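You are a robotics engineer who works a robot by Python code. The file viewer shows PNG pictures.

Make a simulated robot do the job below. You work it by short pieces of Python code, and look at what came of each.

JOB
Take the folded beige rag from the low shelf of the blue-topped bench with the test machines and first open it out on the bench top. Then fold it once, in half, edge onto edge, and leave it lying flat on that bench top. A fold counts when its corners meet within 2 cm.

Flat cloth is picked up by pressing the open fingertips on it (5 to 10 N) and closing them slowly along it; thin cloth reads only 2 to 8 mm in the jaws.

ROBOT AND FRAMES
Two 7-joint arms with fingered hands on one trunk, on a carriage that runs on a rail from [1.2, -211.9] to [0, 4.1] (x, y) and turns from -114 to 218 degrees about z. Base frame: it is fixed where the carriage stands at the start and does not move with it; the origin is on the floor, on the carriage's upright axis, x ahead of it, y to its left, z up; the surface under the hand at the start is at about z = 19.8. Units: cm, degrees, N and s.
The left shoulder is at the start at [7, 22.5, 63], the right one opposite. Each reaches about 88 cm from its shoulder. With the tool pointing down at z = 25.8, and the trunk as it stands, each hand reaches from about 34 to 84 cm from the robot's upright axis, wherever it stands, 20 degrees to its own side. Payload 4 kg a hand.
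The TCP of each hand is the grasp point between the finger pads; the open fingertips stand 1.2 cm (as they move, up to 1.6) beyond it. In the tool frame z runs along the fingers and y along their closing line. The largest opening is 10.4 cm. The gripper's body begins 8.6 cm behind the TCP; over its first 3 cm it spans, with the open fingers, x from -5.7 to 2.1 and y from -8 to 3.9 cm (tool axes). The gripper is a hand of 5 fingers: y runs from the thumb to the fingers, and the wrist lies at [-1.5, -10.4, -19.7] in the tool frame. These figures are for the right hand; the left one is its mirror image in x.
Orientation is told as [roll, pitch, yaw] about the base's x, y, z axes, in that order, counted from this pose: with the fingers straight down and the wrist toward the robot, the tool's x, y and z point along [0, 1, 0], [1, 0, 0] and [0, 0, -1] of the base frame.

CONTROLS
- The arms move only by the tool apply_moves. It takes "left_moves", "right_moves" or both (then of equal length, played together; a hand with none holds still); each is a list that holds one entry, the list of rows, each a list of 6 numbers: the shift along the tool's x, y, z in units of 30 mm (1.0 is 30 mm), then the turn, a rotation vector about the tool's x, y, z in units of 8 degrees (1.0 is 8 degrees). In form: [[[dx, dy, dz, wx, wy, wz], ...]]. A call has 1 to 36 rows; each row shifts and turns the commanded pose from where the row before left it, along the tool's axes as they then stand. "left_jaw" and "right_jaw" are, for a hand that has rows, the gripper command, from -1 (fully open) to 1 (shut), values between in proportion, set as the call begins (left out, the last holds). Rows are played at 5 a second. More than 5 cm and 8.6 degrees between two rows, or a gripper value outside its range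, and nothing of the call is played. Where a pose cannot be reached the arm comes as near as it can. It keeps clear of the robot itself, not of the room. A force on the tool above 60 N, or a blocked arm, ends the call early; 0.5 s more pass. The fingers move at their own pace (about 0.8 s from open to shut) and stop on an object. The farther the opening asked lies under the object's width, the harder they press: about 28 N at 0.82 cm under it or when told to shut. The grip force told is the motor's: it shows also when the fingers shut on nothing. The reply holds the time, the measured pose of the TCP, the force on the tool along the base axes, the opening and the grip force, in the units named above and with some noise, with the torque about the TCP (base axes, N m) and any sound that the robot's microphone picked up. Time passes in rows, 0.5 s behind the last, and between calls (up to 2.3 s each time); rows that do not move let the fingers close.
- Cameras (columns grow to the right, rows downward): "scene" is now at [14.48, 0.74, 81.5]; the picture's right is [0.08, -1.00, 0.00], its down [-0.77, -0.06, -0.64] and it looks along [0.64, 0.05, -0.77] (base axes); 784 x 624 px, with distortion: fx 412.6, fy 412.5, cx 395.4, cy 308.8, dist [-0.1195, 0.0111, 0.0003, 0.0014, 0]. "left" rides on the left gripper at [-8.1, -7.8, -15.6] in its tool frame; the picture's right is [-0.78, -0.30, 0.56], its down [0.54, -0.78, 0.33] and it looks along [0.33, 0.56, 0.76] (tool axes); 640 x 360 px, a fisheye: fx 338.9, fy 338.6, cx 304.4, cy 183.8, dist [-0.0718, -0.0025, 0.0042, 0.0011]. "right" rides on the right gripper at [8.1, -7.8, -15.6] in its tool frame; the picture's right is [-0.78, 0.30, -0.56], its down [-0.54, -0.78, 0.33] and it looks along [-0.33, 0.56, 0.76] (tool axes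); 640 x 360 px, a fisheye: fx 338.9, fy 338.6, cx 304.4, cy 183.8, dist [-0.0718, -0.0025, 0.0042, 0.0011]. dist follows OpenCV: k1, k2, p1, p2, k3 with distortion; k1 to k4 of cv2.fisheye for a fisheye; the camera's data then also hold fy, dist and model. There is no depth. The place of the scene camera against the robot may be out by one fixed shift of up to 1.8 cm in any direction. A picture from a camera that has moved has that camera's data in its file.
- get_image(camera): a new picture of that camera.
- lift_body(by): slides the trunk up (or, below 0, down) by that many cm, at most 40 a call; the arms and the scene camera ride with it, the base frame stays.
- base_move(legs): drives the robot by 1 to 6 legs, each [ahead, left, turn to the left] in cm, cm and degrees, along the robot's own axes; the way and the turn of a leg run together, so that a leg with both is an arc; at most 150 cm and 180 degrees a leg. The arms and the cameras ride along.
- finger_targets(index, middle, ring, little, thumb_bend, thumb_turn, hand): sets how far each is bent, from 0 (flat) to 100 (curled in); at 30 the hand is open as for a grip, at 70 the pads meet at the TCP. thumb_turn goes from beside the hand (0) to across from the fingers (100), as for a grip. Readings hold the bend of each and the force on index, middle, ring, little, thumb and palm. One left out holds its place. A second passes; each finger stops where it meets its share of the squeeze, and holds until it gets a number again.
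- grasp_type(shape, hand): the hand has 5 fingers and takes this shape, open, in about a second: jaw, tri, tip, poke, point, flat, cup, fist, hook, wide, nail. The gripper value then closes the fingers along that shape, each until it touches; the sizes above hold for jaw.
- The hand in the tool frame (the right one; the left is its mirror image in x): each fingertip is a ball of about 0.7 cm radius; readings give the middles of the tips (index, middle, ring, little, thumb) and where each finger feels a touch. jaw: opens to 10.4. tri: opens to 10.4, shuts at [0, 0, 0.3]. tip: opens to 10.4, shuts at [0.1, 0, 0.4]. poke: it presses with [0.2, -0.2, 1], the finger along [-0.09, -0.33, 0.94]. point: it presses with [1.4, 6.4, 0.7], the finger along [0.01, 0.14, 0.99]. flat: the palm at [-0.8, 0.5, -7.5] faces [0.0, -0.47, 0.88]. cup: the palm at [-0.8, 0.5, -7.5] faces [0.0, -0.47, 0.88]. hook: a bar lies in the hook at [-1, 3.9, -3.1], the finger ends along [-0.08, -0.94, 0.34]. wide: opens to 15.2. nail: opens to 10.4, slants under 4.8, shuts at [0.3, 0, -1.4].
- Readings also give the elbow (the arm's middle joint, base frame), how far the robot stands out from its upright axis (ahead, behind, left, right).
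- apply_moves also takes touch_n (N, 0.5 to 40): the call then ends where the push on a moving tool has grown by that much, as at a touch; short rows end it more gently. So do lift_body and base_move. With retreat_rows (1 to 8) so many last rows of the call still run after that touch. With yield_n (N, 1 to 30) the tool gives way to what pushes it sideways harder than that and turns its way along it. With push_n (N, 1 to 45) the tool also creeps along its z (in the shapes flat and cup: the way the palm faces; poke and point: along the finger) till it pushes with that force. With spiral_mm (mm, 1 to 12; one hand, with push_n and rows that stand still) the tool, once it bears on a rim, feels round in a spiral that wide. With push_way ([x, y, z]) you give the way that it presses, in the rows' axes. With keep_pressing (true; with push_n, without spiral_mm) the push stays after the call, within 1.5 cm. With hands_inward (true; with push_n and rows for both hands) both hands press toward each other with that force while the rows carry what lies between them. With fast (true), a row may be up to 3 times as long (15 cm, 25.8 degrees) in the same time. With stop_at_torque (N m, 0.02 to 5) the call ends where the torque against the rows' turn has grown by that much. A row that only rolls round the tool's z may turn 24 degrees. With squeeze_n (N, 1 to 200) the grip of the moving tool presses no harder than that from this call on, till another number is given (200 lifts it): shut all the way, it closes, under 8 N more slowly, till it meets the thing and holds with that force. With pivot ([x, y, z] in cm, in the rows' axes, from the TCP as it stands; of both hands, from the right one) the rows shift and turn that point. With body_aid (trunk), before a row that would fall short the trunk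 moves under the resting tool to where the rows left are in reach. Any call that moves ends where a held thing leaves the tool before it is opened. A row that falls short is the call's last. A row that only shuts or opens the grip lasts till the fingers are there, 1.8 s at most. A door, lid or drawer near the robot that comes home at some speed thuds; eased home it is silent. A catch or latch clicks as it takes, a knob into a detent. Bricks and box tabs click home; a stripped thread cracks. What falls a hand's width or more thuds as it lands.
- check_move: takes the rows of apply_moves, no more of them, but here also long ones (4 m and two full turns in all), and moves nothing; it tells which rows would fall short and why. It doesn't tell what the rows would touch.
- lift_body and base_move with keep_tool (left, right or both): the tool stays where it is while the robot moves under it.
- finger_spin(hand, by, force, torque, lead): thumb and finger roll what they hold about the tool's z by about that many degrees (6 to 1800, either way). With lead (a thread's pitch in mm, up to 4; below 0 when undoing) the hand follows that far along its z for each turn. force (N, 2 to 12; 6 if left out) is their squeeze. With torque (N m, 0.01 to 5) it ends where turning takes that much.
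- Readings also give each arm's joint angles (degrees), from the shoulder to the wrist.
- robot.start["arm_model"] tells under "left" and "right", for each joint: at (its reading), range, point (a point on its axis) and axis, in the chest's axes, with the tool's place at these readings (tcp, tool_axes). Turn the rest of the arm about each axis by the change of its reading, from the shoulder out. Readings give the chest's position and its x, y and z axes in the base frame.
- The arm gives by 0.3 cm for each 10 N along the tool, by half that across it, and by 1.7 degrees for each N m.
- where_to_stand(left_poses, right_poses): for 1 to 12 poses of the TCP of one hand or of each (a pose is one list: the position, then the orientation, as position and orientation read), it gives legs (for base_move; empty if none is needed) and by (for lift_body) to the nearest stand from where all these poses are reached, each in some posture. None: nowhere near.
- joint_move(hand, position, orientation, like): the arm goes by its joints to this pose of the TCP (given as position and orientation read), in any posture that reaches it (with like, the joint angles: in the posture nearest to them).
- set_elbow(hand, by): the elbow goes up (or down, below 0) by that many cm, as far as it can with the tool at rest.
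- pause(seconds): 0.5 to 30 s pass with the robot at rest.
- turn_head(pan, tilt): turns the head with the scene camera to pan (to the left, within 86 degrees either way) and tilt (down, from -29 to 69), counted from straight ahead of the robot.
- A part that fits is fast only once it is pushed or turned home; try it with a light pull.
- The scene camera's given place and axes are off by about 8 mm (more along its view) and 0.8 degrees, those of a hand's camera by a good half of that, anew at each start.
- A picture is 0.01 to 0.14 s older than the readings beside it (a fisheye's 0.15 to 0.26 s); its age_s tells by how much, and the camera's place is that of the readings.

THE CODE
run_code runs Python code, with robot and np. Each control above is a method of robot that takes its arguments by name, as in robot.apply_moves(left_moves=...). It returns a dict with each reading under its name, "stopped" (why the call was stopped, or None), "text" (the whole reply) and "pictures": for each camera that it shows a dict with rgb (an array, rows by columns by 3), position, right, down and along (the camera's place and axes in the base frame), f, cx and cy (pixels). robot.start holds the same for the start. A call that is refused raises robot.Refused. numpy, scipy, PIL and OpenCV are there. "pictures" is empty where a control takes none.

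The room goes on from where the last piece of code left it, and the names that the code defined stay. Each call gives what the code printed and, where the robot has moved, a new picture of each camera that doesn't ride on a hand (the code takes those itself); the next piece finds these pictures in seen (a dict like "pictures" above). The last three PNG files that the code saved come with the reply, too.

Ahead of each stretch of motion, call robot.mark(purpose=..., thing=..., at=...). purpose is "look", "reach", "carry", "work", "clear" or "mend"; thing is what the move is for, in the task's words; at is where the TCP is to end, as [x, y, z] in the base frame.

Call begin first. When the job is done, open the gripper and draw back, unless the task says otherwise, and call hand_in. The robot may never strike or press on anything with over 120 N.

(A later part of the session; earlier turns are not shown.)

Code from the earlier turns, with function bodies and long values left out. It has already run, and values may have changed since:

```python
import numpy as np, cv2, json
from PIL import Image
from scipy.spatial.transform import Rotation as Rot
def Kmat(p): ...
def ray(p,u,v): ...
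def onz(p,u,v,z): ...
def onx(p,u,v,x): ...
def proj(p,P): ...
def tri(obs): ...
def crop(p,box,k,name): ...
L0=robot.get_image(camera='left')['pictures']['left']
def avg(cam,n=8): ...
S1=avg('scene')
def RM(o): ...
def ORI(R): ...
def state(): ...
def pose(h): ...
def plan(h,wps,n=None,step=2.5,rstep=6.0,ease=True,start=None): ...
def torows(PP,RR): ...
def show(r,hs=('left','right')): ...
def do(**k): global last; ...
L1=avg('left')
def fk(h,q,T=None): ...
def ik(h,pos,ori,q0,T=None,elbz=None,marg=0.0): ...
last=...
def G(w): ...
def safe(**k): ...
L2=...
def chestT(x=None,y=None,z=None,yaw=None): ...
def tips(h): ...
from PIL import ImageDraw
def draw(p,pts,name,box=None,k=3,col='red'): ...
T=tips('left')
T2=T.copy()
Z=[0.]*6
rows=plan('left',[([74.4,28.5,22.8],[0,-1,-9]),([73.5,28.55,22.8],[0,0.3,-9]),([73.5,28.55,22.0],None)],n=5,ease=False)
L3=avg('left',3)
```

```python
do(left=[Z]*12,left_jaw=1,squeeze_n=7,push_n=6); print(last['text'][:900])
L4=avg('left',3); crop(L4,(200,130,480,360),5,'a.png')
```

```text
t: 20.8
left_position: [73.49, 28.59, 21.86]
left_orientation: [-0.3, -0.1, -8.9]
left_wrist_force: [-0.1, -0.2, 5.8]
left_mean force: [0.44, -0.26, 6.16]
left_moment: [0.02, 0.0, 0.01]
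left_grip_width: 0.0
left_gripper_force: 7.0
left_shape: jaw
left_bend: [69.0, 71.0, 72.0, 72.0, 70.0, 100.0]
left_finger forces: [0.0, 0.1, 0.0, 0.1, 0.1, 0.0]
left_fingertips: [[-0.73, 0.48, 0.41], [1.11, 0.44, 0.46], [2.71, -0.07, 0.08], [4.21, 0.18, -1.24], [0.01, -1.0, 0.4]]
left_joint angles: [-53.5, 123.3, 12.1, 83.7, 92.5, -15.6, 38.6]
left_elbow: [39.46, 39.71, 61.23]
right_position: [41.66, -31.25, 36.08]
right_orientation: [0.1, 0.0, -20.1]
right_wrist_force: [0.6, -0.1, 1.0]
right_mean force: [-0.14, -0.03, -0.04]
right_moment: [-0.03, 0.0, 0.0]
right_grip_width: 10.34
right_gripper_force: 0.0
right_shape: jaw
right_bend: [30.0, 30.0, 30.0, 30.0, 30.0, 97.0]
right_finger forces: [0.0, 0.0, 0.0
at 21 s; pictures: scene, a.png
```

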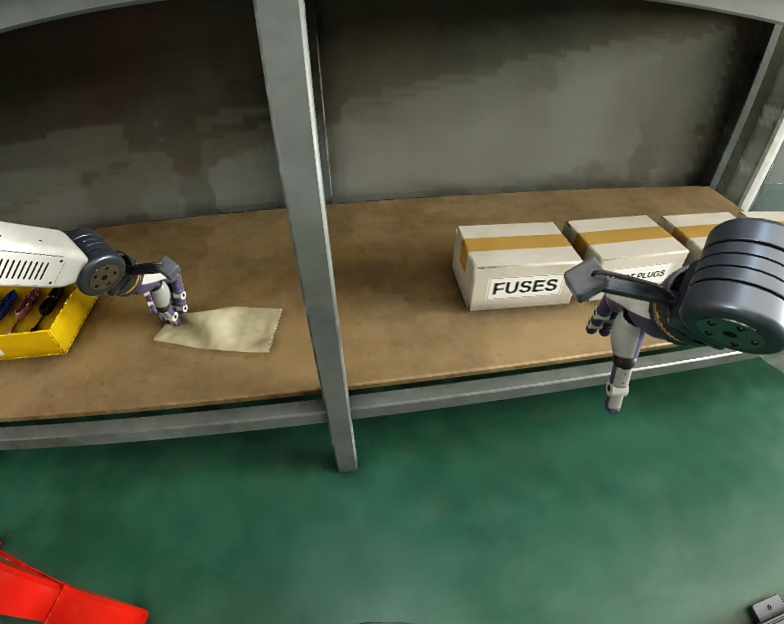

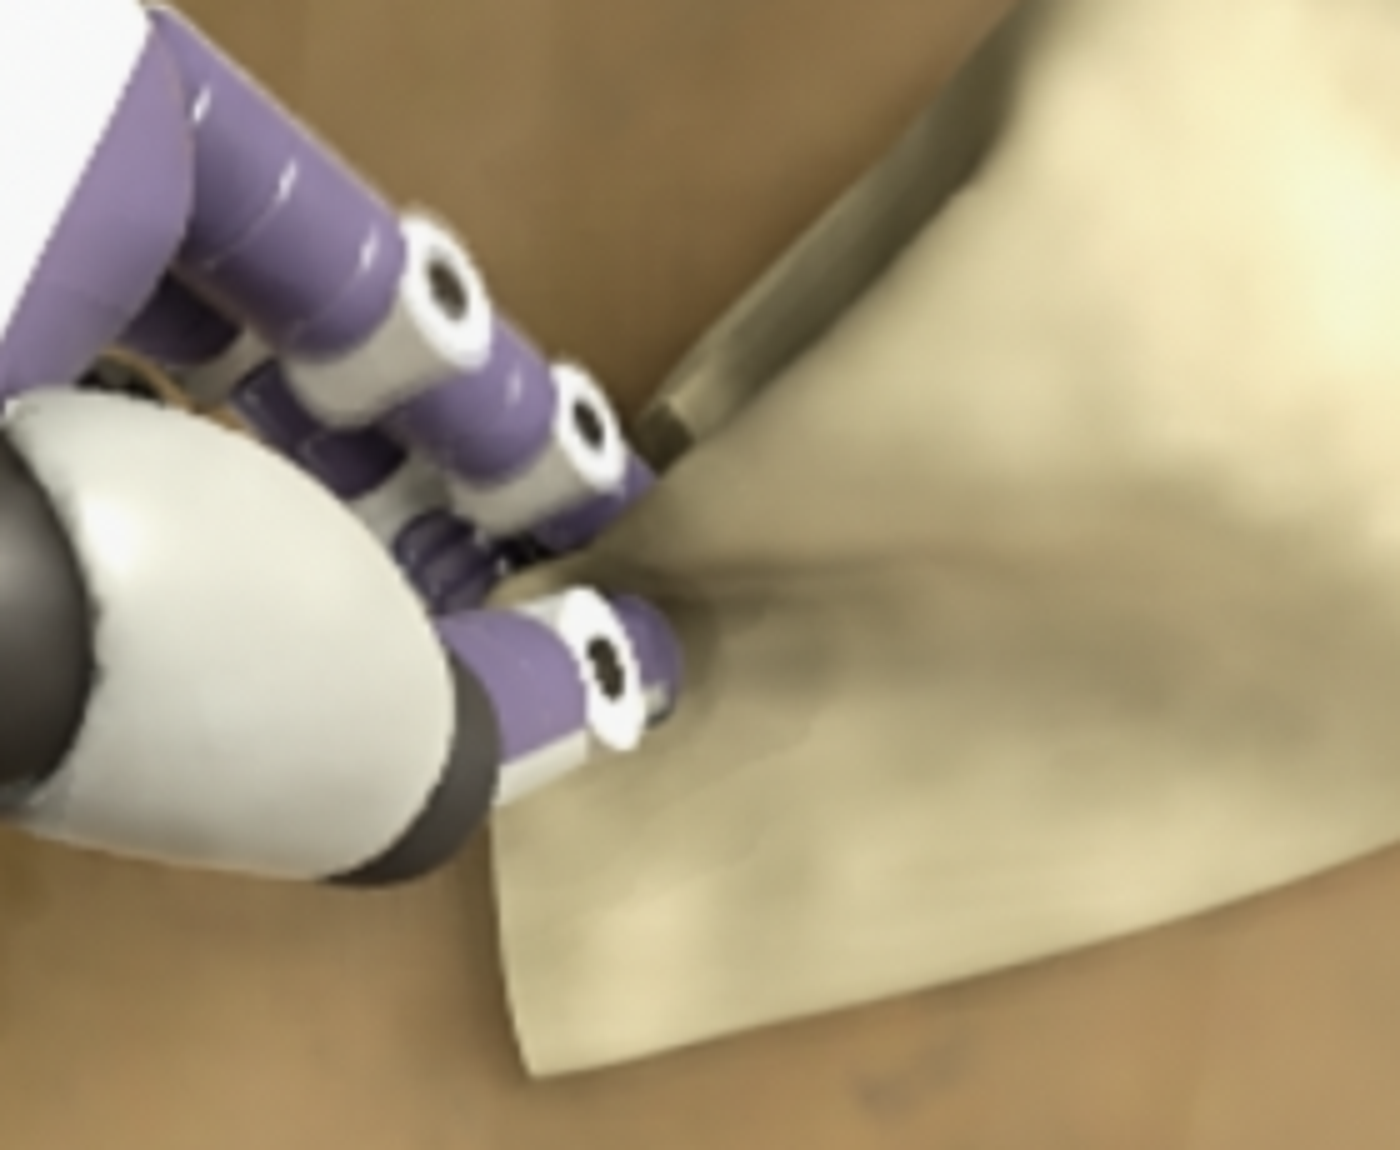

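```python
Image.fromarray(L4['rgb']).resize((1280,720),Image.BICUBIC).save('c.png')
robot.mark(purpose='carry',thing='rag',at=[72.5,27.5,29])
rows=plan('left',[([73.4,28.5,24],[0,0,-9]),([72.5,27.5,29],[0,0,-9])],step=1.0)
if safe(left=rows,squeeze_n=12):
    show(last,['left']); print(last['left_fingertips'])
    L5=avg('left',3); Image.fromarray(L5['rgb']).resize((1920,1080),Image.BICUBIC).save('a.png')
    S5=avg('scene',4); crop(S5,(120,220,320,380),7,'b.png')
```

```text
t 23.2 stopped None
left pos [72.32, 27.44, 28.68] ori [0.3, 0.3, -8.7] F [-0.4, 0.0, 0.0] w 0.0 gf 11.7 ff [0.0, 0.1, 0.0, 0.1, 0.1, 0.0] 
   elbow [36.48, 41.11, 64.2] q [-40.1, 121.9, 10.0, 89.8, 93.5, -25.4, 36.5]
[[-0.48, 0.49, 0.5], [1.11, 0.44, 0.46], [2.71, -0.07, 0.08], [4.21, 0.18, -1.24], [-0.02, -0.82, 0.38]]
at 23 s; pictures: scene, c.png, a.png, b.png
```

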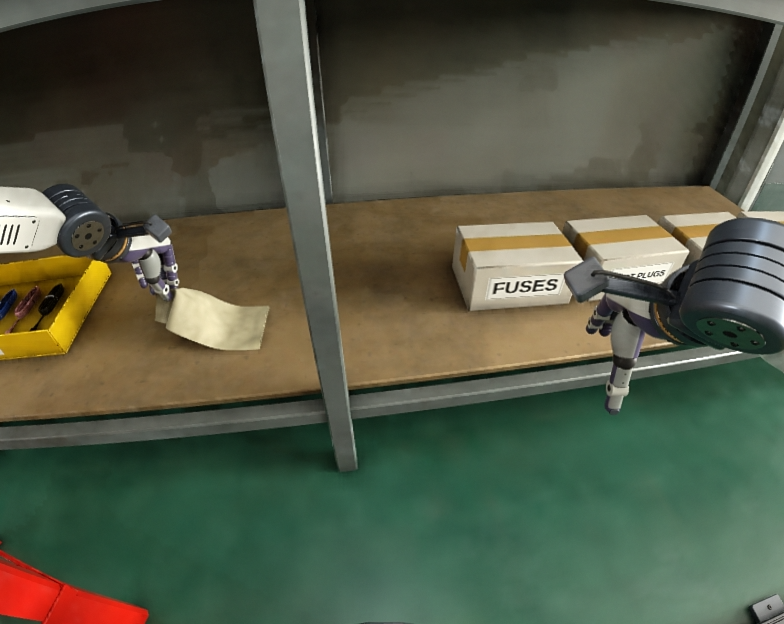

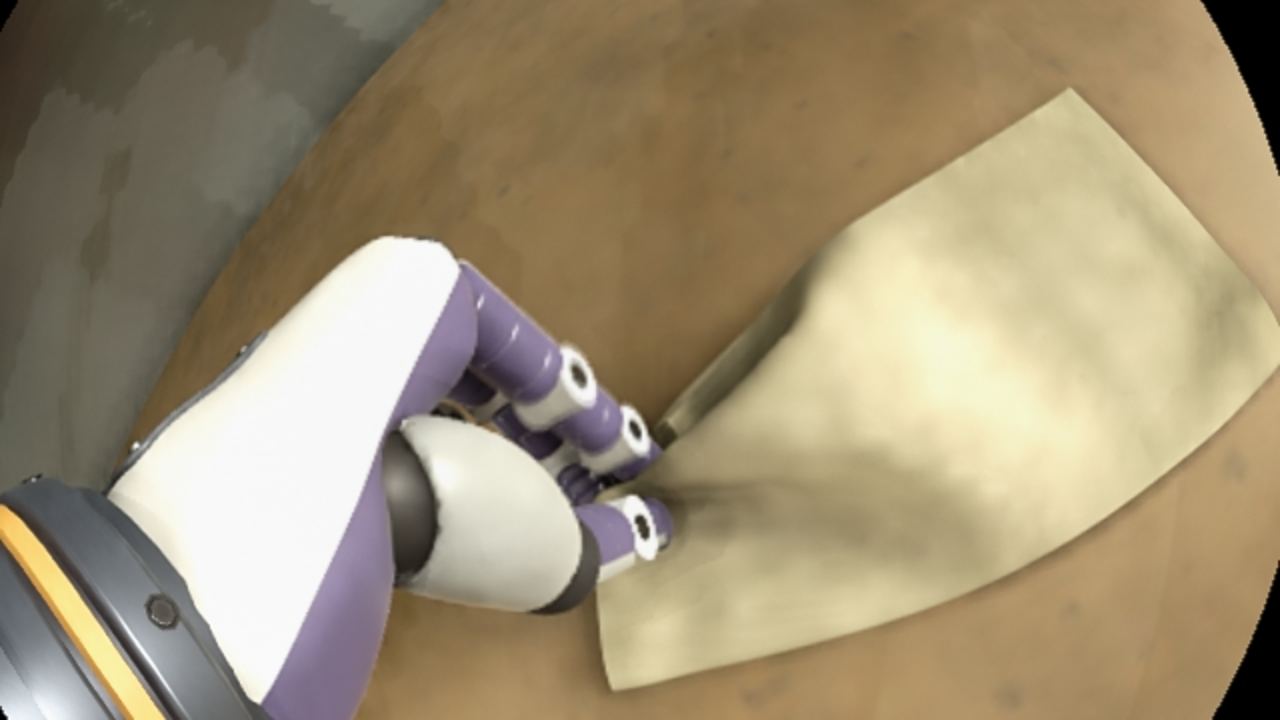

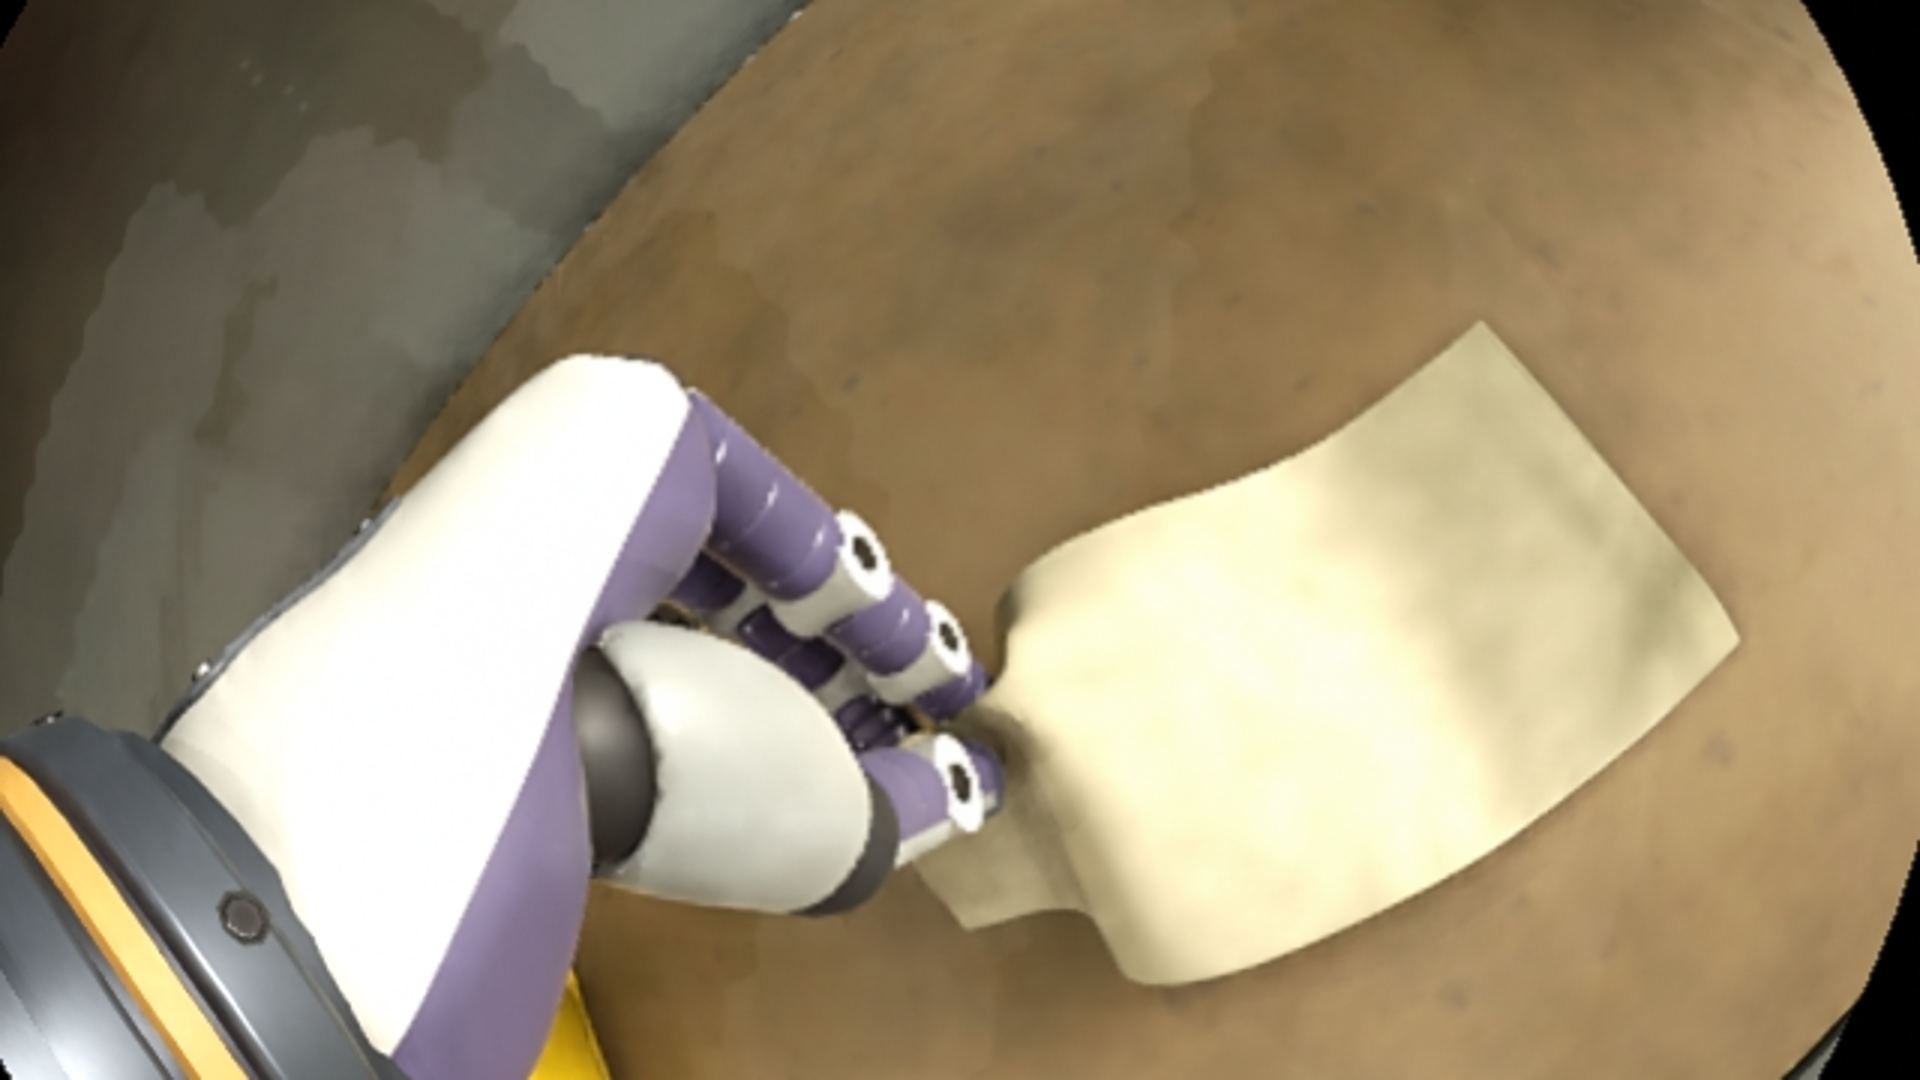

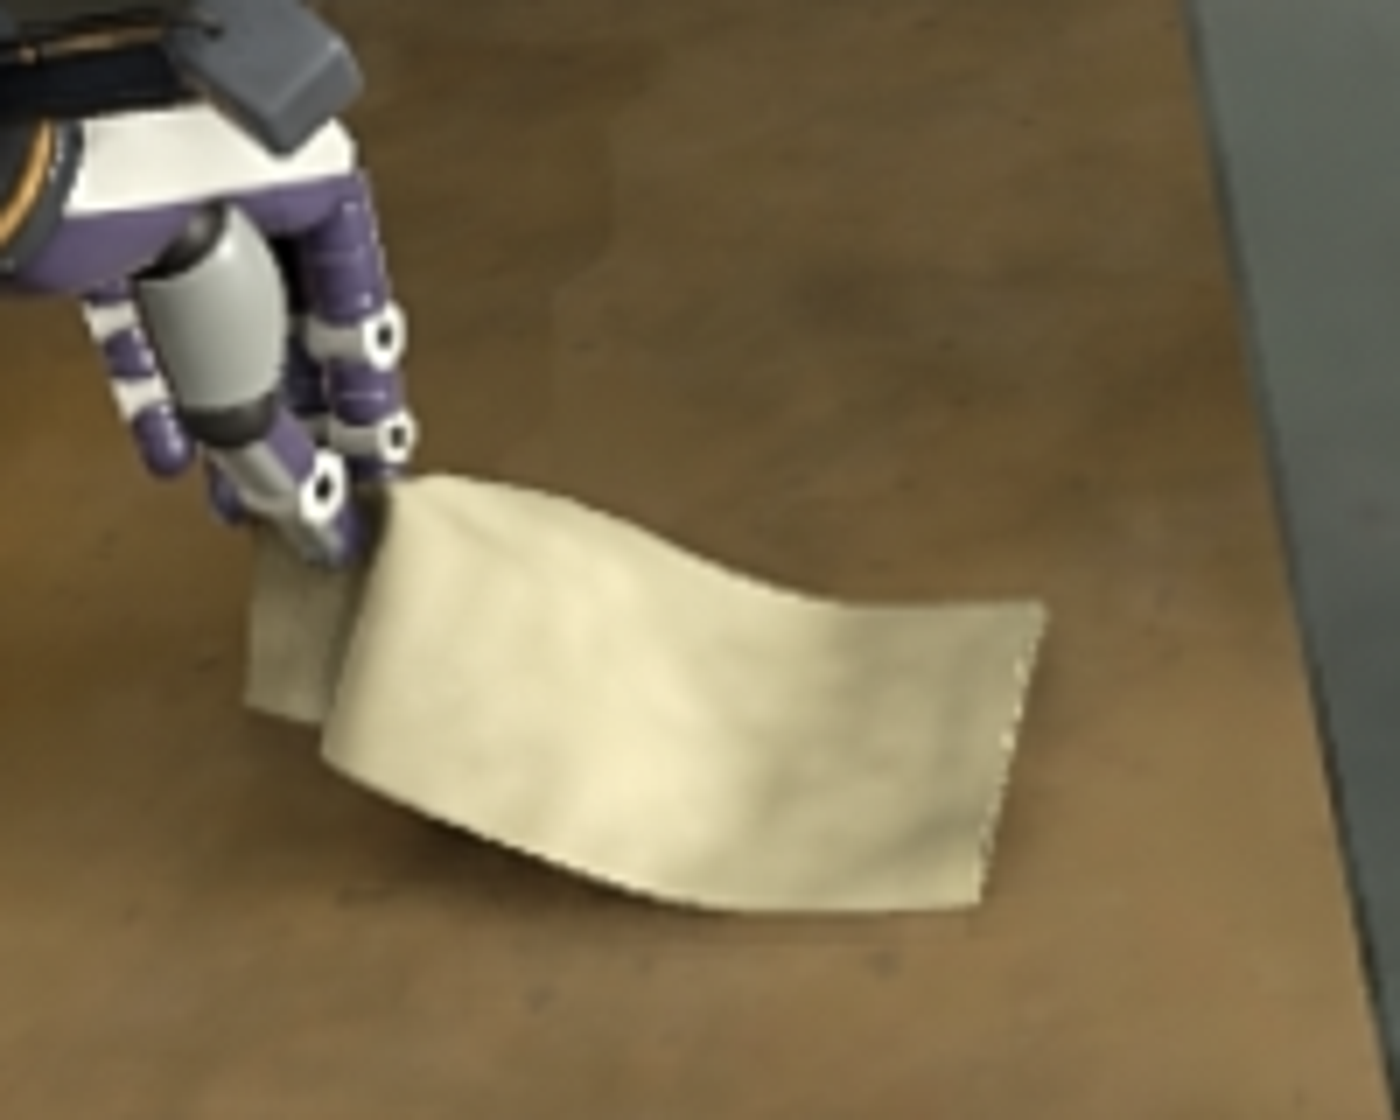

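```python
qL=np.array(last['left_joint angles']); qR=np.array(last['right_joint angles'])
wl=[([64,26,34.5],[0,-4,-10]),([53,26,41],[0,-10,-14]),([38,26,47],[0,-15,-20])]
for P,o in wl:
    qL,e,el=ik('left',P,o,qL,marg=15); p,R,pts=fk('left',qL); print(P,qL.round(),round(e,2),el,pts[5])
for P,o in [([34,-36,38],[0,-15,-20]),([33,-38,42],[0,-15,-10]),([33,-36,45],[0,-20,-10])]:
    q2,e,el=ik('right',P,o,qR,marg=15); print(P,q2.round(),round(e,2),el)
rl=plan('left',wl,step=2.2); rr=plan('right',[([33,-36,43],[0,-20,-12])],n=len(rl))
print(len(rl),robot.check_move(left_moves=[rl],right_moves=[rr])['text'])
print(tri([(L2,613.5,248),(L1,465,190)]),tri([(L2,537,312),(L1,404,231)]),tri([(L2,509,351),(L1,386,256)]))
```

```text
[64, 26, 34.5] [ -8. 121. -12. 113.  76. -28.  54.] 0.0 [28.61 44.6  68.38] [52.65 29.53 53.44]
[53, 26, 41] [ 28. 132. -37. 134.  77. -25.  51.] 0.0 [15.11 46.15 71.59] [40.07 30.78 58.61]
[38, 26, 47] [ 98. 132. -56. 144. 110. -68.  16.] 2.27 [ 3.05 50.73 49.64] [26.29 34.9  65.04]
[34, -36, 38] [106.  70. -98. 144.  50. -77.  79.] 1.43 [  0.24 -57.46  54.8 ]
[33, -38, 42] [ 85.  81. -66. 144.  62. -71.  57.] 0.15 [ -5.89 -57.31  51.64]
[33, -36, 45] [ 123.   79. -100.  144.   65.  -67.   62.] 1.25 [ -5.41 -57.09  55.83]
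19 left hand would fall short: row 15, 16, 17, 18, 19 (row 15: joint 4 at its end (1 is at the shoulder); short by 0.7 cm and 0.0 degrees; the last pose is in reach with the trunk moved by 30.0 cm; with body_aid the robot looks for a place from which the rows are in reach)
right hand would fall short: row 14, 15, 16, 17, 19 (row 14: joint 4 at its end (1 is at the shoulder); short by 0.7 cm and 1.0 degrees; the last pose is in reach with the trunk moved by 20.0 cm; with body_aid the robot looks for a place from which the rows are in reach)
left fingertips at the last pose, as now bent (base frame): [[38.7, 25.4, 46.6], [39.1, 27.1, 46.7], [39.1, 28.8, 46.8], [39.6, 30.2, 48.2], [37.5, 26.5, 46.3]]
right fingertips at the last pose, as now bent (base frame): [[38.6, -36.5, 44.6], [38.3, -38.2, 44.5], [37.8, -39.8, 44.9], [36.7, -41.1, 46.6], [27.6, -34.8, 40.7]]
(array([62.7 , 14.49, 20.45]), [0.01, 0.01]) (array([63.47, 20.39, 20.19]), [0.07, 0.07]) (array([62.69, 22.8 , 20.15]), [0.04, 0.04])
at 23 s; pictures: scene
```

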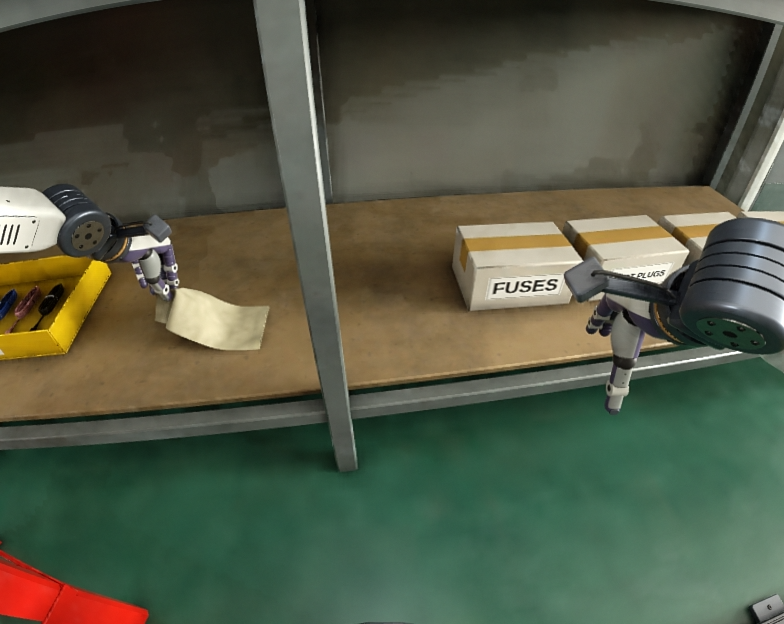

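```python
qL=np.array(last['left_joint angles']); qR=np.array(last['right_joint angles'])
wl=[([63,25.5,34],[0,0,-10]),([52,24.5,41],[0,0,-14]),([43,24.5,49],[0,0,-18]),([39.5,24.5,56],[0,0,-20])]
for P,o in wl:
    qL,e,el=ik('left',P,o,qL,marg=15); p,R,pts=fk('left',qL); print(P,qL.round(),round(e,2),el,pts[5])
rl=plan('left',wl,step=2.2); rr=plan('right',[([35,-36,48],[0,0,-15])],n=len(rl))
robot.mark(purpose='carry',thing='rag',at=[39.5,24.5,56])
if safe(left=rl,right=rr):
    show(last)
    L6=avg('left',3); Image.fromarray(L6['rgb']).resize((1280,720),Image.BICUBIC).save('a.png')
    R6=avg('right',3); Image.fromarray(R6['rgb']).resize((1280,720),Image.BICUBIC).save('b.png')
```

```text
[63, 25.5, 34] [-11. 125. -11. 113.  84. -28.  50.] 0.0 [29.31 43.1  69.94] [52.98 28.79 53.72]
[52, 24.5, 41] [ 21. 132. -26. 131.  96. -34.  40.] 0.0 [17.58 45.03 72.82] [42.23 28.48 60.72]
[43, 24.5, 49] [ 52. 132. -27. 137. 114. -58.  26.] 0.01 [ 8.07 48.52 66.62] [33.54 29.16 68.73]
[39.5, 24.5, 56] [ 56. 132. -16. 131. 126. -71.  22.] 0.0 [ 6.71 48.76 65.48] [30.2  29.48 75.72]
t 28.2 stopped None
left pos [39.67, 24.75, 55.98] ori [0.0, 0.0, -20.2] F [0.0, -0.1, -0.1] w 0.0 gf 11.8 ff [0.1, 0.0, 0.0, 0.0, 0.0, 0.1] 
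   elbow [6.9, 49.07, 65.29] q [56.3, 131.3, -16.1, 130.9, 125.6, -71.5, 21.7]
right pos [35.21, -35.9, 47.87] ori [-0.2, 0.2, -14.9] F [-0.3, 0.0, -0.5] w 10.34 gf 0.1 ff [0.1, 0.1, 0.0, 0.0, 0.1, 0.1] 
   elbow [7.66, -56.12, 51.39] q [86.4, 57.6, -50.9, 128.3, 77.2, -102.5, 57.6]
at 29 s; pictures: scene, a.png, b.png
```

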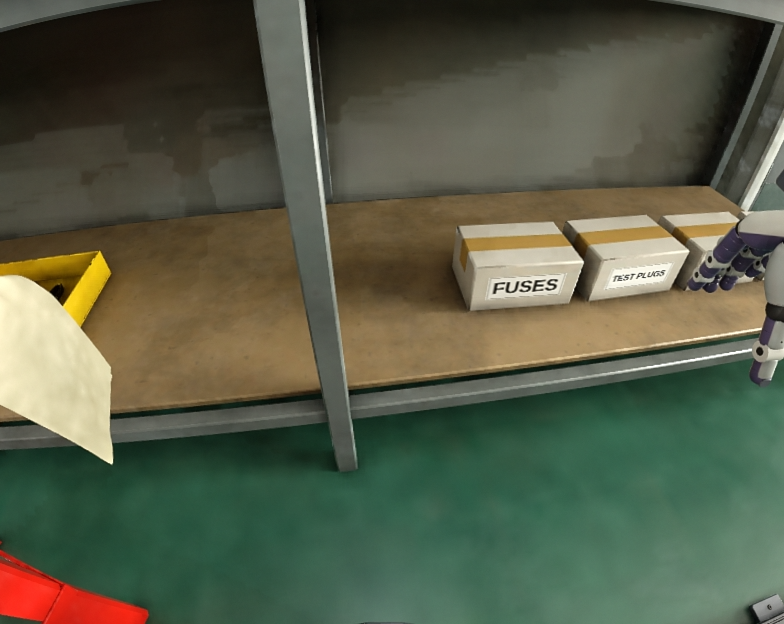

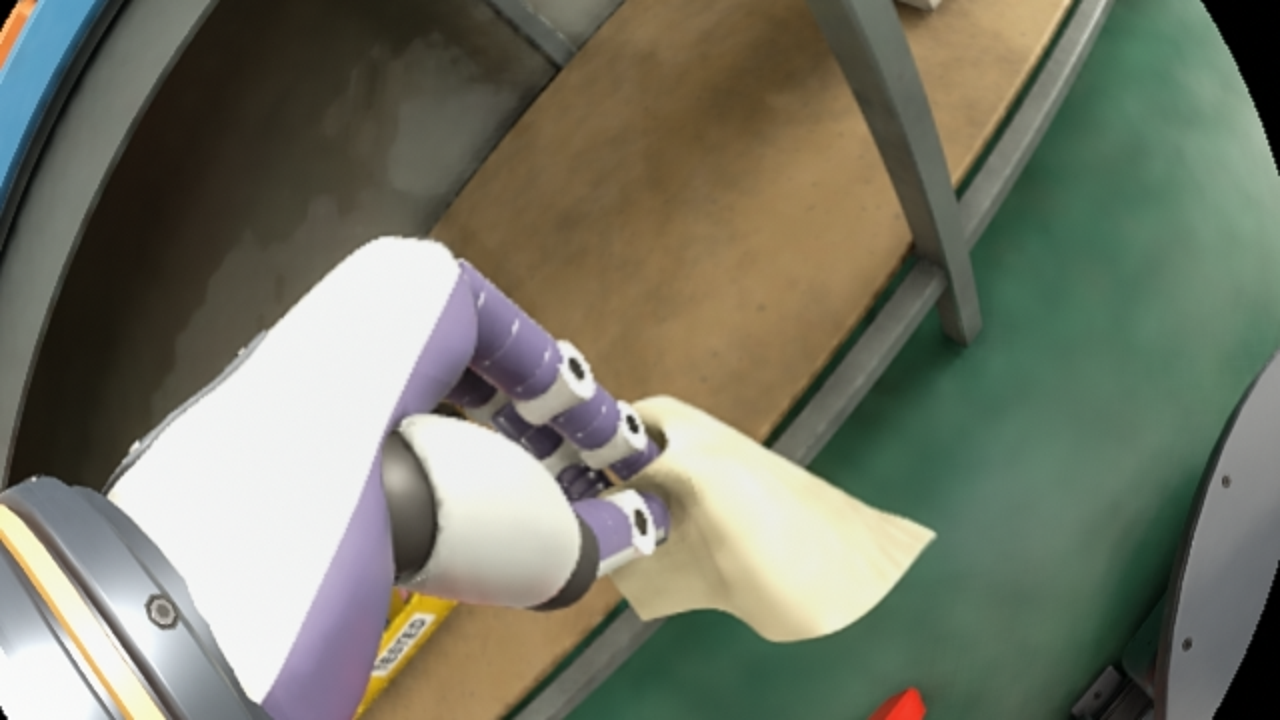

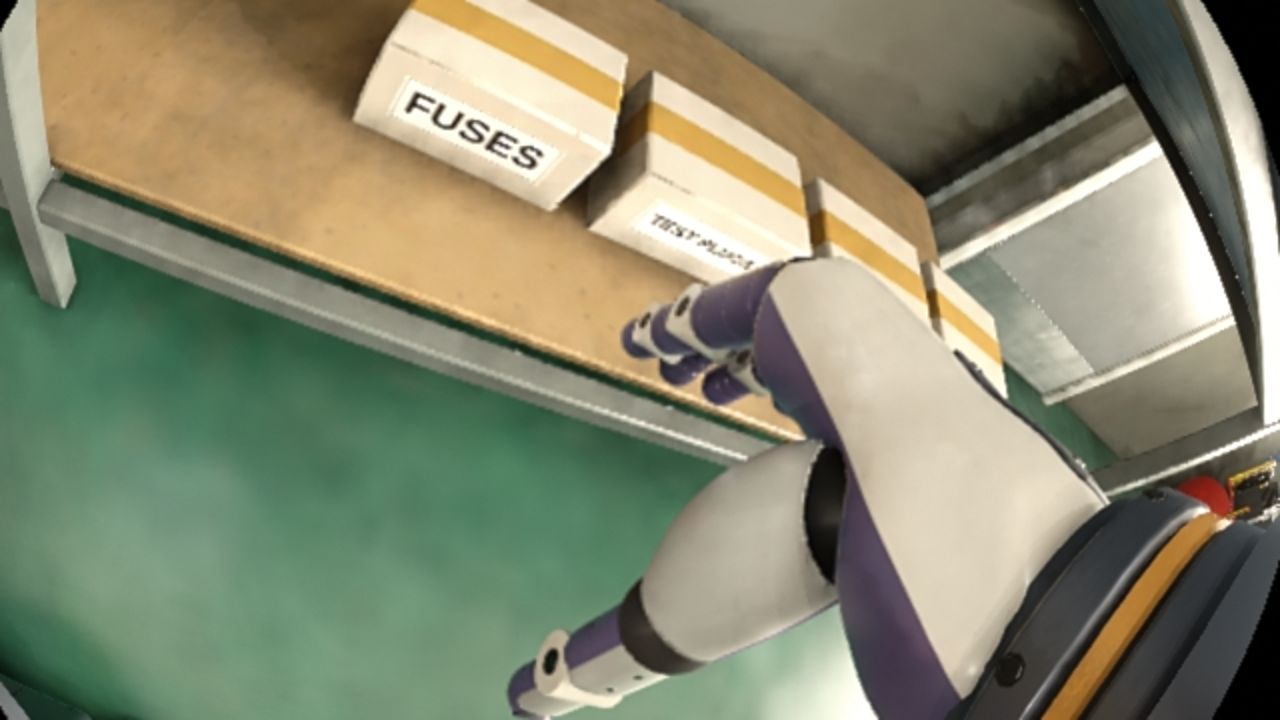

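```python
crop(L6,(0,0,120,180),6,'a.png')
def line2(p1,uv1,p2,uv2):
    a=ray(p1,*uv1);b=ray(p2,*uv2)
    A=np.array([[a[0],-b[0]],[a[2],-b[2]]]); t=np.linalg.solve(A,[p2['position'][0]-p1['position'][0],p2['position'][2]-p1['position'][2]])
    return p1['position']+t[0]*a, p2['position']+t[1]*b
print('lower',line2(L6,(30,53),S1,(200,358)))
print('upper',line2(L6,(12,40),S1,(200,339)))
print(last['stands out'])
```

```text
lower (array([52.29, 25.97, 73.52]), array([52.29, 23.05, 73.52]))
upper (array([52.44, 25.87, 75.46]), array([52.44, 22.86, 75.46]))
[93.5, 22.8, 56.2, 223.6]
at 29 s; pictures: a.png
```

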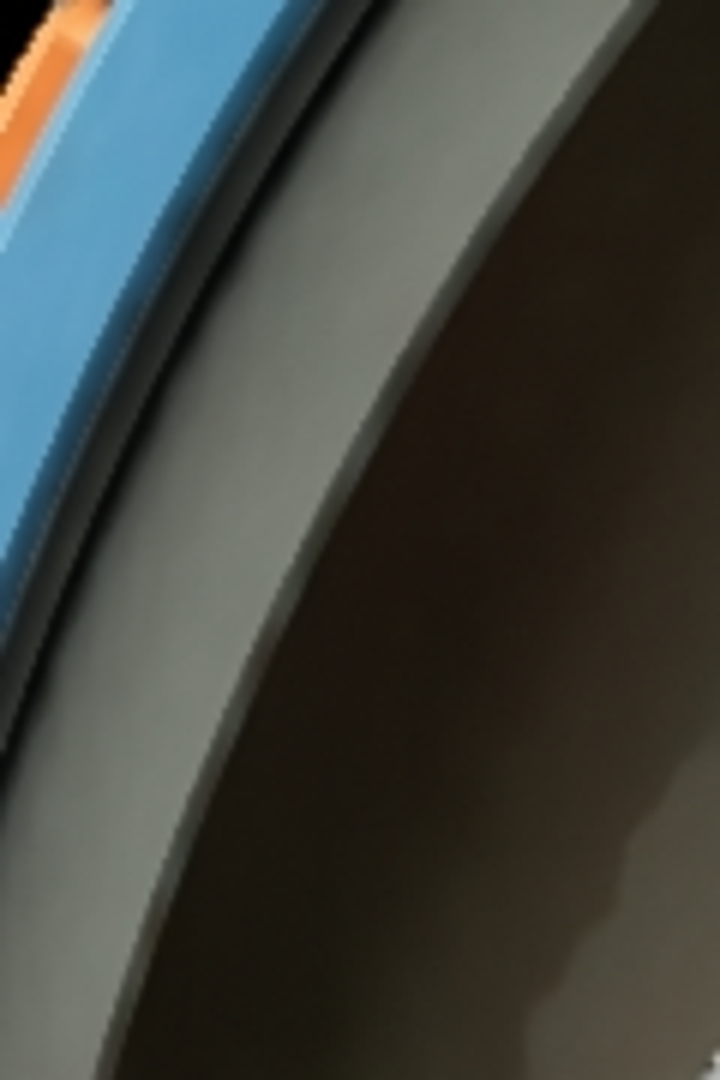

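```python
robot.mark(purpose='carry',thing='rag',at=[39.5,24.5,114])
last=robot.lift_body(by=40)
if not last['stopped']: last=robot.lift_body(by=18)
show(last); print(last['chest position'])
```

```text
t 37.2 stopped None
left pos [39.91, 24.8, 113.75] ori [0.0, 0.0, -20.2] F [-0.7, 0.2, -0.5] w 0.0 gf 11.4 ff [0.0, 0.0, 0.0, 0.0, 0.0, 0.0] 
   elbow [6.88, 49.09, 123.25] q [56.4, 131.5, -16.3, 131.2, 125.5, -71.2, 21.7]
right pos [35.16, -35.97, 105.81] ori [-0.2, 0.2, -14.9] F [0.2, -0.3, 0.1] w 10.34 gf 0.0 ff [0.0, 0.0, 0.0, 0.0, 0.1, 0.1] 
   elbow [7.72, -56.31, 109.42] q [86.6, 58.0, -51.4, 128.5, 77.3, -102.0, 57.7]
[0.15, 0.01, 109.56]
at 37 s; pictures: scene
```

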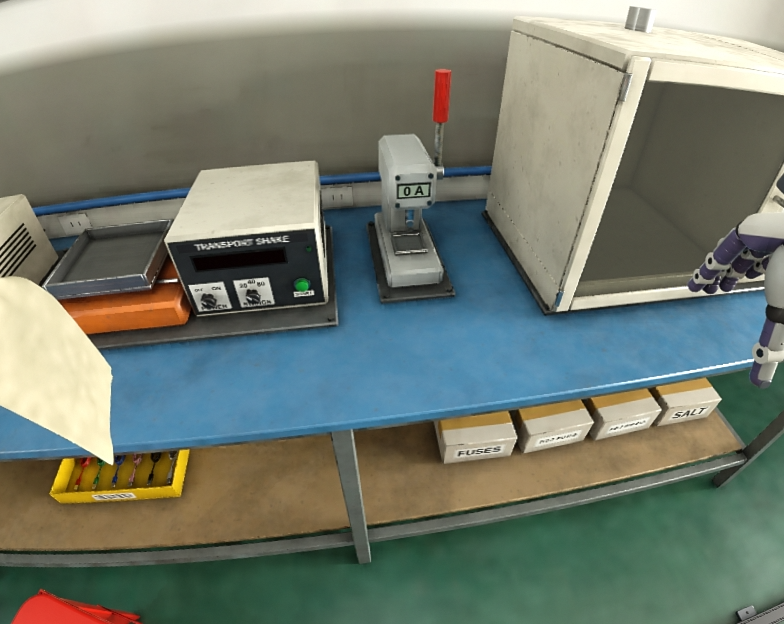

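```python
S7=avg('scene',4); L7=avg('left',3)
print(S7['position'])
for n,a,b in [('shaker plate R',(338,326),(437,292)),('press plate L',(380,303),(499,286)),('press plate R',(455,296),(599,287)),('oven corner',(546,315),(742,303)),('start btn',(302,285),(398,235)),('lever top',(443,70),(571,38)),('press disp',(414,190),(541,152)),('oven top',(636,57),(783,0))]:
    print(n,tri([(S7,*a),(S1,*b)]))
print('edge',line2(S7,(350,422),S1,(430,349)),line2(S7,(350,430),S1,(430,367)))
for z in (75,76): print(z,[onz(S7,*q,z) for q in [(150,446),(350,422),(550,393),(700,368),(338,326),(380,303),(455,296),(546,315)]])
print('rag tip',tri([(S7,113,463),(L7,468,268)]))
Image.fromarray(L7['rgb']).resize((1280,720),Image.BICUBIC).save('a.png')
crop(S7,(0,260,160,480),5,'b.png')
```

```text
[ 15.06  -3.21 129.45]
shaker plate R (array([69.84, -0.42, 76.63]), [0.06, 0.06])
press plate L (array([75.1 , -9.05, 76.55]), [0.22, 0.22])
press plate R (array([ 75.08, -23.68,  76.66]), [0.11, 0.11])
oven corner (array([ 67.07, -39.67,  76.71]), [0.0, 0.0])
start btn (array([73.95,  5.1 , 83.64]), [0.05, 0.05])
lever top (array([ 89.47, -21.85, 114.82]), [0.13, 0.13])
press disp (array([ 83.47, -16.27,  95.78]), [0.2, 0.2])
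oven top (array([ 78.15, -50.15, 119.57]), [0.25, 0.25])
edge (array([49.45, -1.33, 76.3 ]), array([49.45,  0.59, 76.3 ])) (array([48.96, -1.19, 74.89]), array([48.96,  0.56, 74.89]))
75 [array([49.51, 29.25, 75.  ]), array([50.29, -1.29, 75.  ]), array([ 50.85, -33.88,  75.  ]), array([ 51.11, -64.06,  75.  ]), array([71.52, -0.39, 75.  ]), array([76.93, -9.  , 75.  ]), array([ 76.91, -24.42,  75.  ]), array([ 68.76, -40.85,  75.  ])]
76 [array([48.88, 28.65, 76.  ]), array([49.64, -1.32, 76.  ]), array([ 50.19, -33.31,  76.  ]), array([ 50.44, -62.94,  76.  ]), array([70.49, -0.44, 76.  ]), array([75.79, -8.9 , 76.  ]), array([ 75.77, -24.03,  76.  ]), array([ 67.77, -40.16,  76.  ])]
rag tip (array([34.67, 19.69, 96.27]), [0.12, 0.12])
at 37 s; pictures: a.png, b.png
```

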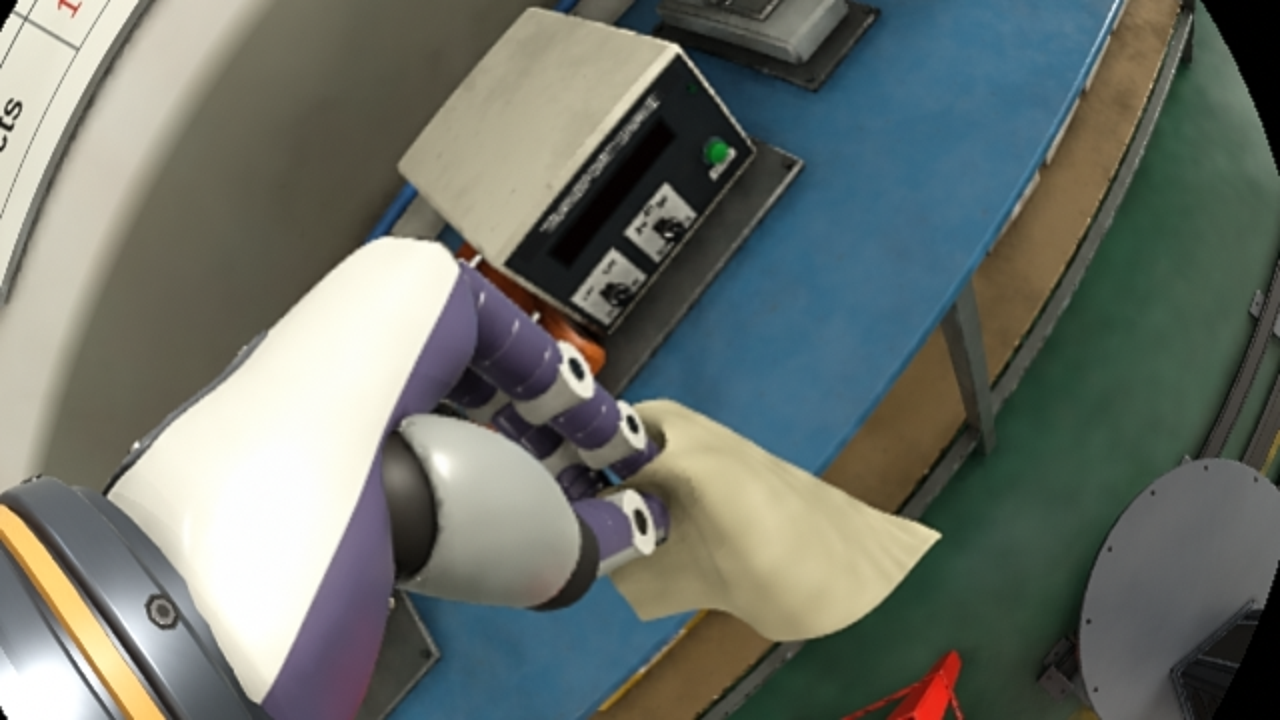

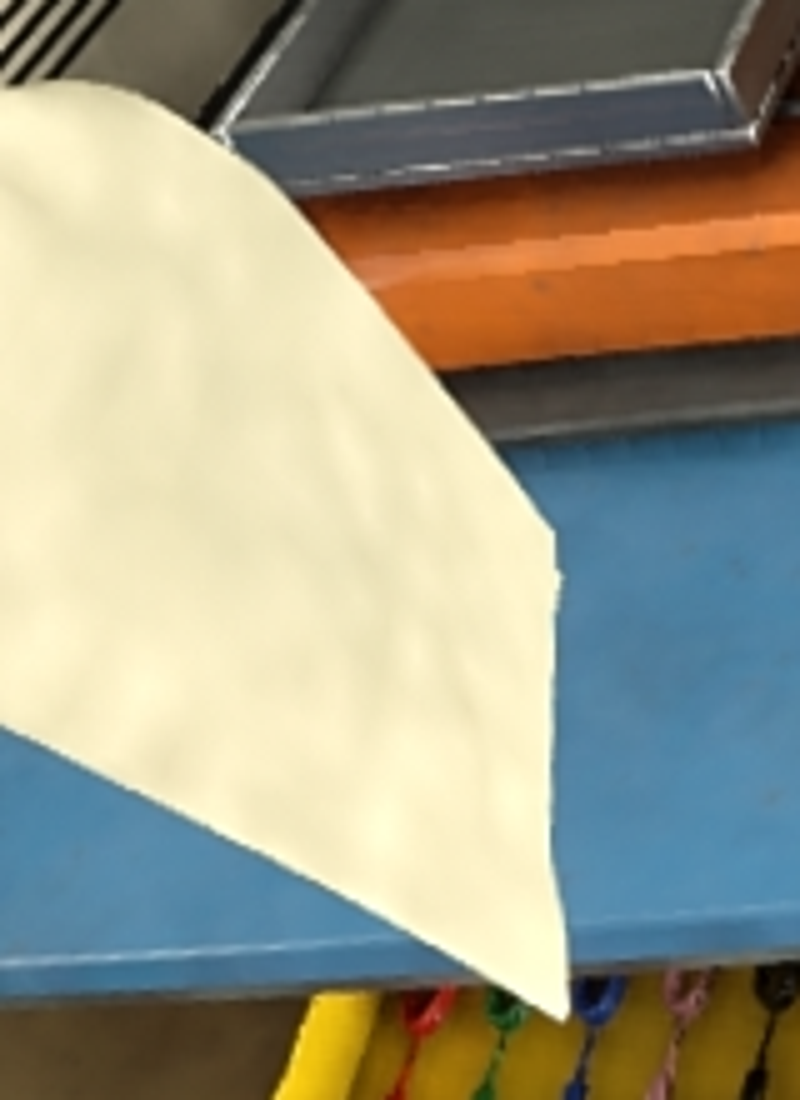

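```python
ZT=76.3
Tn=chestT(y=-18,yaw=0)
qL=np.array(last['left_joint angles'])
print('after drive',fk('left',qL,Tn)[0],ORI(fk('left',qL,Tn)[1]))
for P,o in [([58,-8,106],[0,0,-90]),([56,-6,108],[0,0,-110]),([56,-6,108],[0,0,-70]),([52,-6,108],[0,0,-100])]:
  for ez in (105,115):
    q2,e,el=ik('left',P,o,[90,45,-50,110,60,-90,20],Tn,elbz=ez,marg=20)
    path=np.array([fk('left',qL+(q2-qL)*u,Tn)[0] for u in np.linspace(0,1,6)])
    print(P,o,q2.round(),round(e,2),el); print('    ',[list(x.round()) for x in path].__repr__().replace('np.float64',''))
qR=np.array(last['right_joint angles'])
for P,o in [([55,-14,89],[90,0,0]),([55,-14,89],[70,0,0]),([55,-14,89],[90,0,-20]),([55,-14,95],[100,0,-20])]:
    q2,e,el=ik('right',P,o,qR,Tn,marg=20); print(P,o,q2.round(),round(e,2),el,fk('right',q2,Tn)[2][5])
```

```text
after drive [ 29.    18.89 113.84] [ 0.09 -0.06 -0.2 ]
[58, -8, 106] [0, 0, -90] [  83.   25.  -46.   75.   97. -100.  -38.] 0.01 [ 38.43  17.74 107.  ]
     [[(29.0), (19.0), (114.0)], [(35.0), (21.0), (114.0)], [(42.0), (20.0), (112.0)], [(50.0), (15.0), (110.0)], [(56.0), (5.0), (107.0)], [(58.0), (-8.0), (106.0)]]
[58, -8, 106] [0, 0, -90] [100.  33. -77.  75. 120. -83. -44.] 0.0 [ 36.13  21.57 114.96]
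     [[(29.0), (19.0), (114.0)], [(35.0), (20.0), (113.0)], [(42.0), (18.0), (111.0)], [(49.0), (12.0), (109.0)], [(55.0), (2.0), (107.0)], [(58.0), (-8.0), (106.0)]]
[56, -6, 108] [0, 0, -110] [  88.   26.  -51.   69.  110. -108.  -56.] 0.01 [ 38.52  17.77 109.96]
     [[(29.0), (19.0), (114.0)], [(34.0), (21.0), (114.0)], [(41.0), (21.0), (112.0)], [(48.0), (15.0), (110.0)], [(54.0), (6.0), (109.0)], [(56.0), (-6.0), (108.0)]]
[56, -6, 108] [0, 0, -110] [100.  31. -75.  68. 126. -97. -62.] 0.0 [ 36.71  20.34 115.53]
     [[(29.0), (19.0), (114.0)], [(34.0), (21.0), (113.0)], [(41.0), (19.0), (111.0)], [(48.0), (13.0), (109.0)], [(53.0), (4.0), (108.0)], [(56.0), (-6.0), (108.0)]]
[56, -6, 108] [0, 0, -70] [ 81.  31. -41.  88.  90. -98. -15.] 0.0 [ 36.81  20.9  106.18]
     [[(29.0), (19.0), (114.0)], [(34.0), (20.0), (114.0)], [(41.0), (19.0), (112.0)], [(48.0), (14.0), (110.0)], [(53.0), (5.0), (109.0)], [(56.0), (-6.0), (108.0)]]
[56, -6, 108] [0, 0, -70] [100.  41. -74.  88. 110. -78. -19.] 0.0 [ 33.42  25.5  114.97]
     [[(29.0), (19.0), (114.0)], [(34.0), (20.0), (113.0)], [(41.0), (18.0), (112.0)], [(48.0), (12.0), (110.0)], [(53.0), (4.0), (109.0)], [(56.0), (-6.0), (108.0)]]
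[52, -6, 108] [0, 0, -100] [  84.   32.  -47.   85.  109. -103.  -39.] 0.01 [ 36.81  21.16 107.88]
     [[(29.0), (19.0), (114.0)], [(34.0), (20.0), (113.0)], [(39.0), (18.0), (112.0)], [(45.0), (13.0), (110.0)], [(50.0), (5.0), (109.0)], [(52.0), (-6.0), (108.0)]]
[52, -6, 108] [0, 0, -100] [100.  39. -74.  85. 125. -88. -46.] 0.0 [ 34.18  24.51 114.97]
     [[(29.0), (19.0), (114.0)], [(33.0), (20.0), (113.0)], [(39.0), (17.0), (111.0)], [(45.0), (12.0), (110.0)], [(50.0), (3.0), (109.0)], [(52.0), (-6.0), (108.0)]]
[55, -14, 89] [90, 0, 0] [ 23.  26. -40. 104.  72. -17.  54.] 0.0 [ 20.71 -54.32  81.55] [ 44.56 -33.73  87.5 ]
[55, -14, 89] [70, 0, 0] [ 30.  27. -41. 110.  46. -38.  74.] 0.0 [ 23.78 -54.99  83.62] [ 44.56 -33.05  94.34]
[55, -14, 89] [90, 0, -20] [  3.  -1. -20. 113.  28. -28.  65.] 0.0 [ 10.51 -39.38  75.69] [ 38.44 -28.97  87.5 ]
[55, -14, 95] [100, 0, -20] [  4.  -3. -20. 115.  31. -25.  68.] 0.0 [ 11.54 -38.03  75.88] [ 38.63 -28.44  90.1 ]
at 37 s; pictures: none, as the robot has not moved
```

```python
robot.mark(purpose='carry',thing='rag',at=[58,-6,110])
last=robot.base_move(legs=[[3.2,-17.8,20.1]]); print(last['stopped'],last['robot x, y, heading'],last['chest position'],last['chest axes'])
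if not last['stopped']:
    qt,e,el=ik('left',[58,-6,110],[0,0,-100],[92,32,-60,78,115,-96,-48],elbz=113,marg=20); print(qt.round(),e,el)
    last=robot.joint_move(hand='left',position=[58,-6,110],orientation=[0,0,-100],like=[float(x) for x in qt]); show(last)
    L8=avg('left',3); Image.fromarray(L8['rgb']).resize((1280,720),Image.BICUBIC).save('a.png')
    R8=avg('right',3); Image.fromarray(R8['rgb']).resize((1280,720),Image.BICUBIC).save('b.png')
```

```text
None [-0.07, -17.59, -0.1] [0.1, -17.77, 109.56] [[1.0, 0.0014, 0.0003], [-0.0014, 1.0, -0.0004], [-0.0003, 0.0004, 1.0]]
[ 97.  28. -64.  65. 116. -99. -52.] 0.00392354956470306 [ 37.58  19.12 114.3 ]
t 43.9 stopped None
left pos [57.96, -6.03, 110.01] ori [-0.1, 0.1, -100.3] F [-0.4, -0.4, 0.0] w 0.0 gf 12.1 ff [0.1, 0.0, 0.1, 0.0, 0.1, 0.0] 
   elbow [38.12, 18.43, 113.61] q [95.1, 26.9, -59.6, 65.0, 112.8, -101.1, -51.3]
right pos [45.56, -39.45, 105.92] ori [0.0, 0.1, 5.3] F [0.4, -0.4, -0.6] w 10.34 gf 0.1 ff [0.1, 0.0, 0.1, 0.0, 0.0, 0.0] 
   elbow [26.6, -68.37, 109.62] q [86.3, 58.0, -51.0, 128.4, 77.3, -102.0, 57.7]
at 45 s; pictures: scene, a.png, b.png
```

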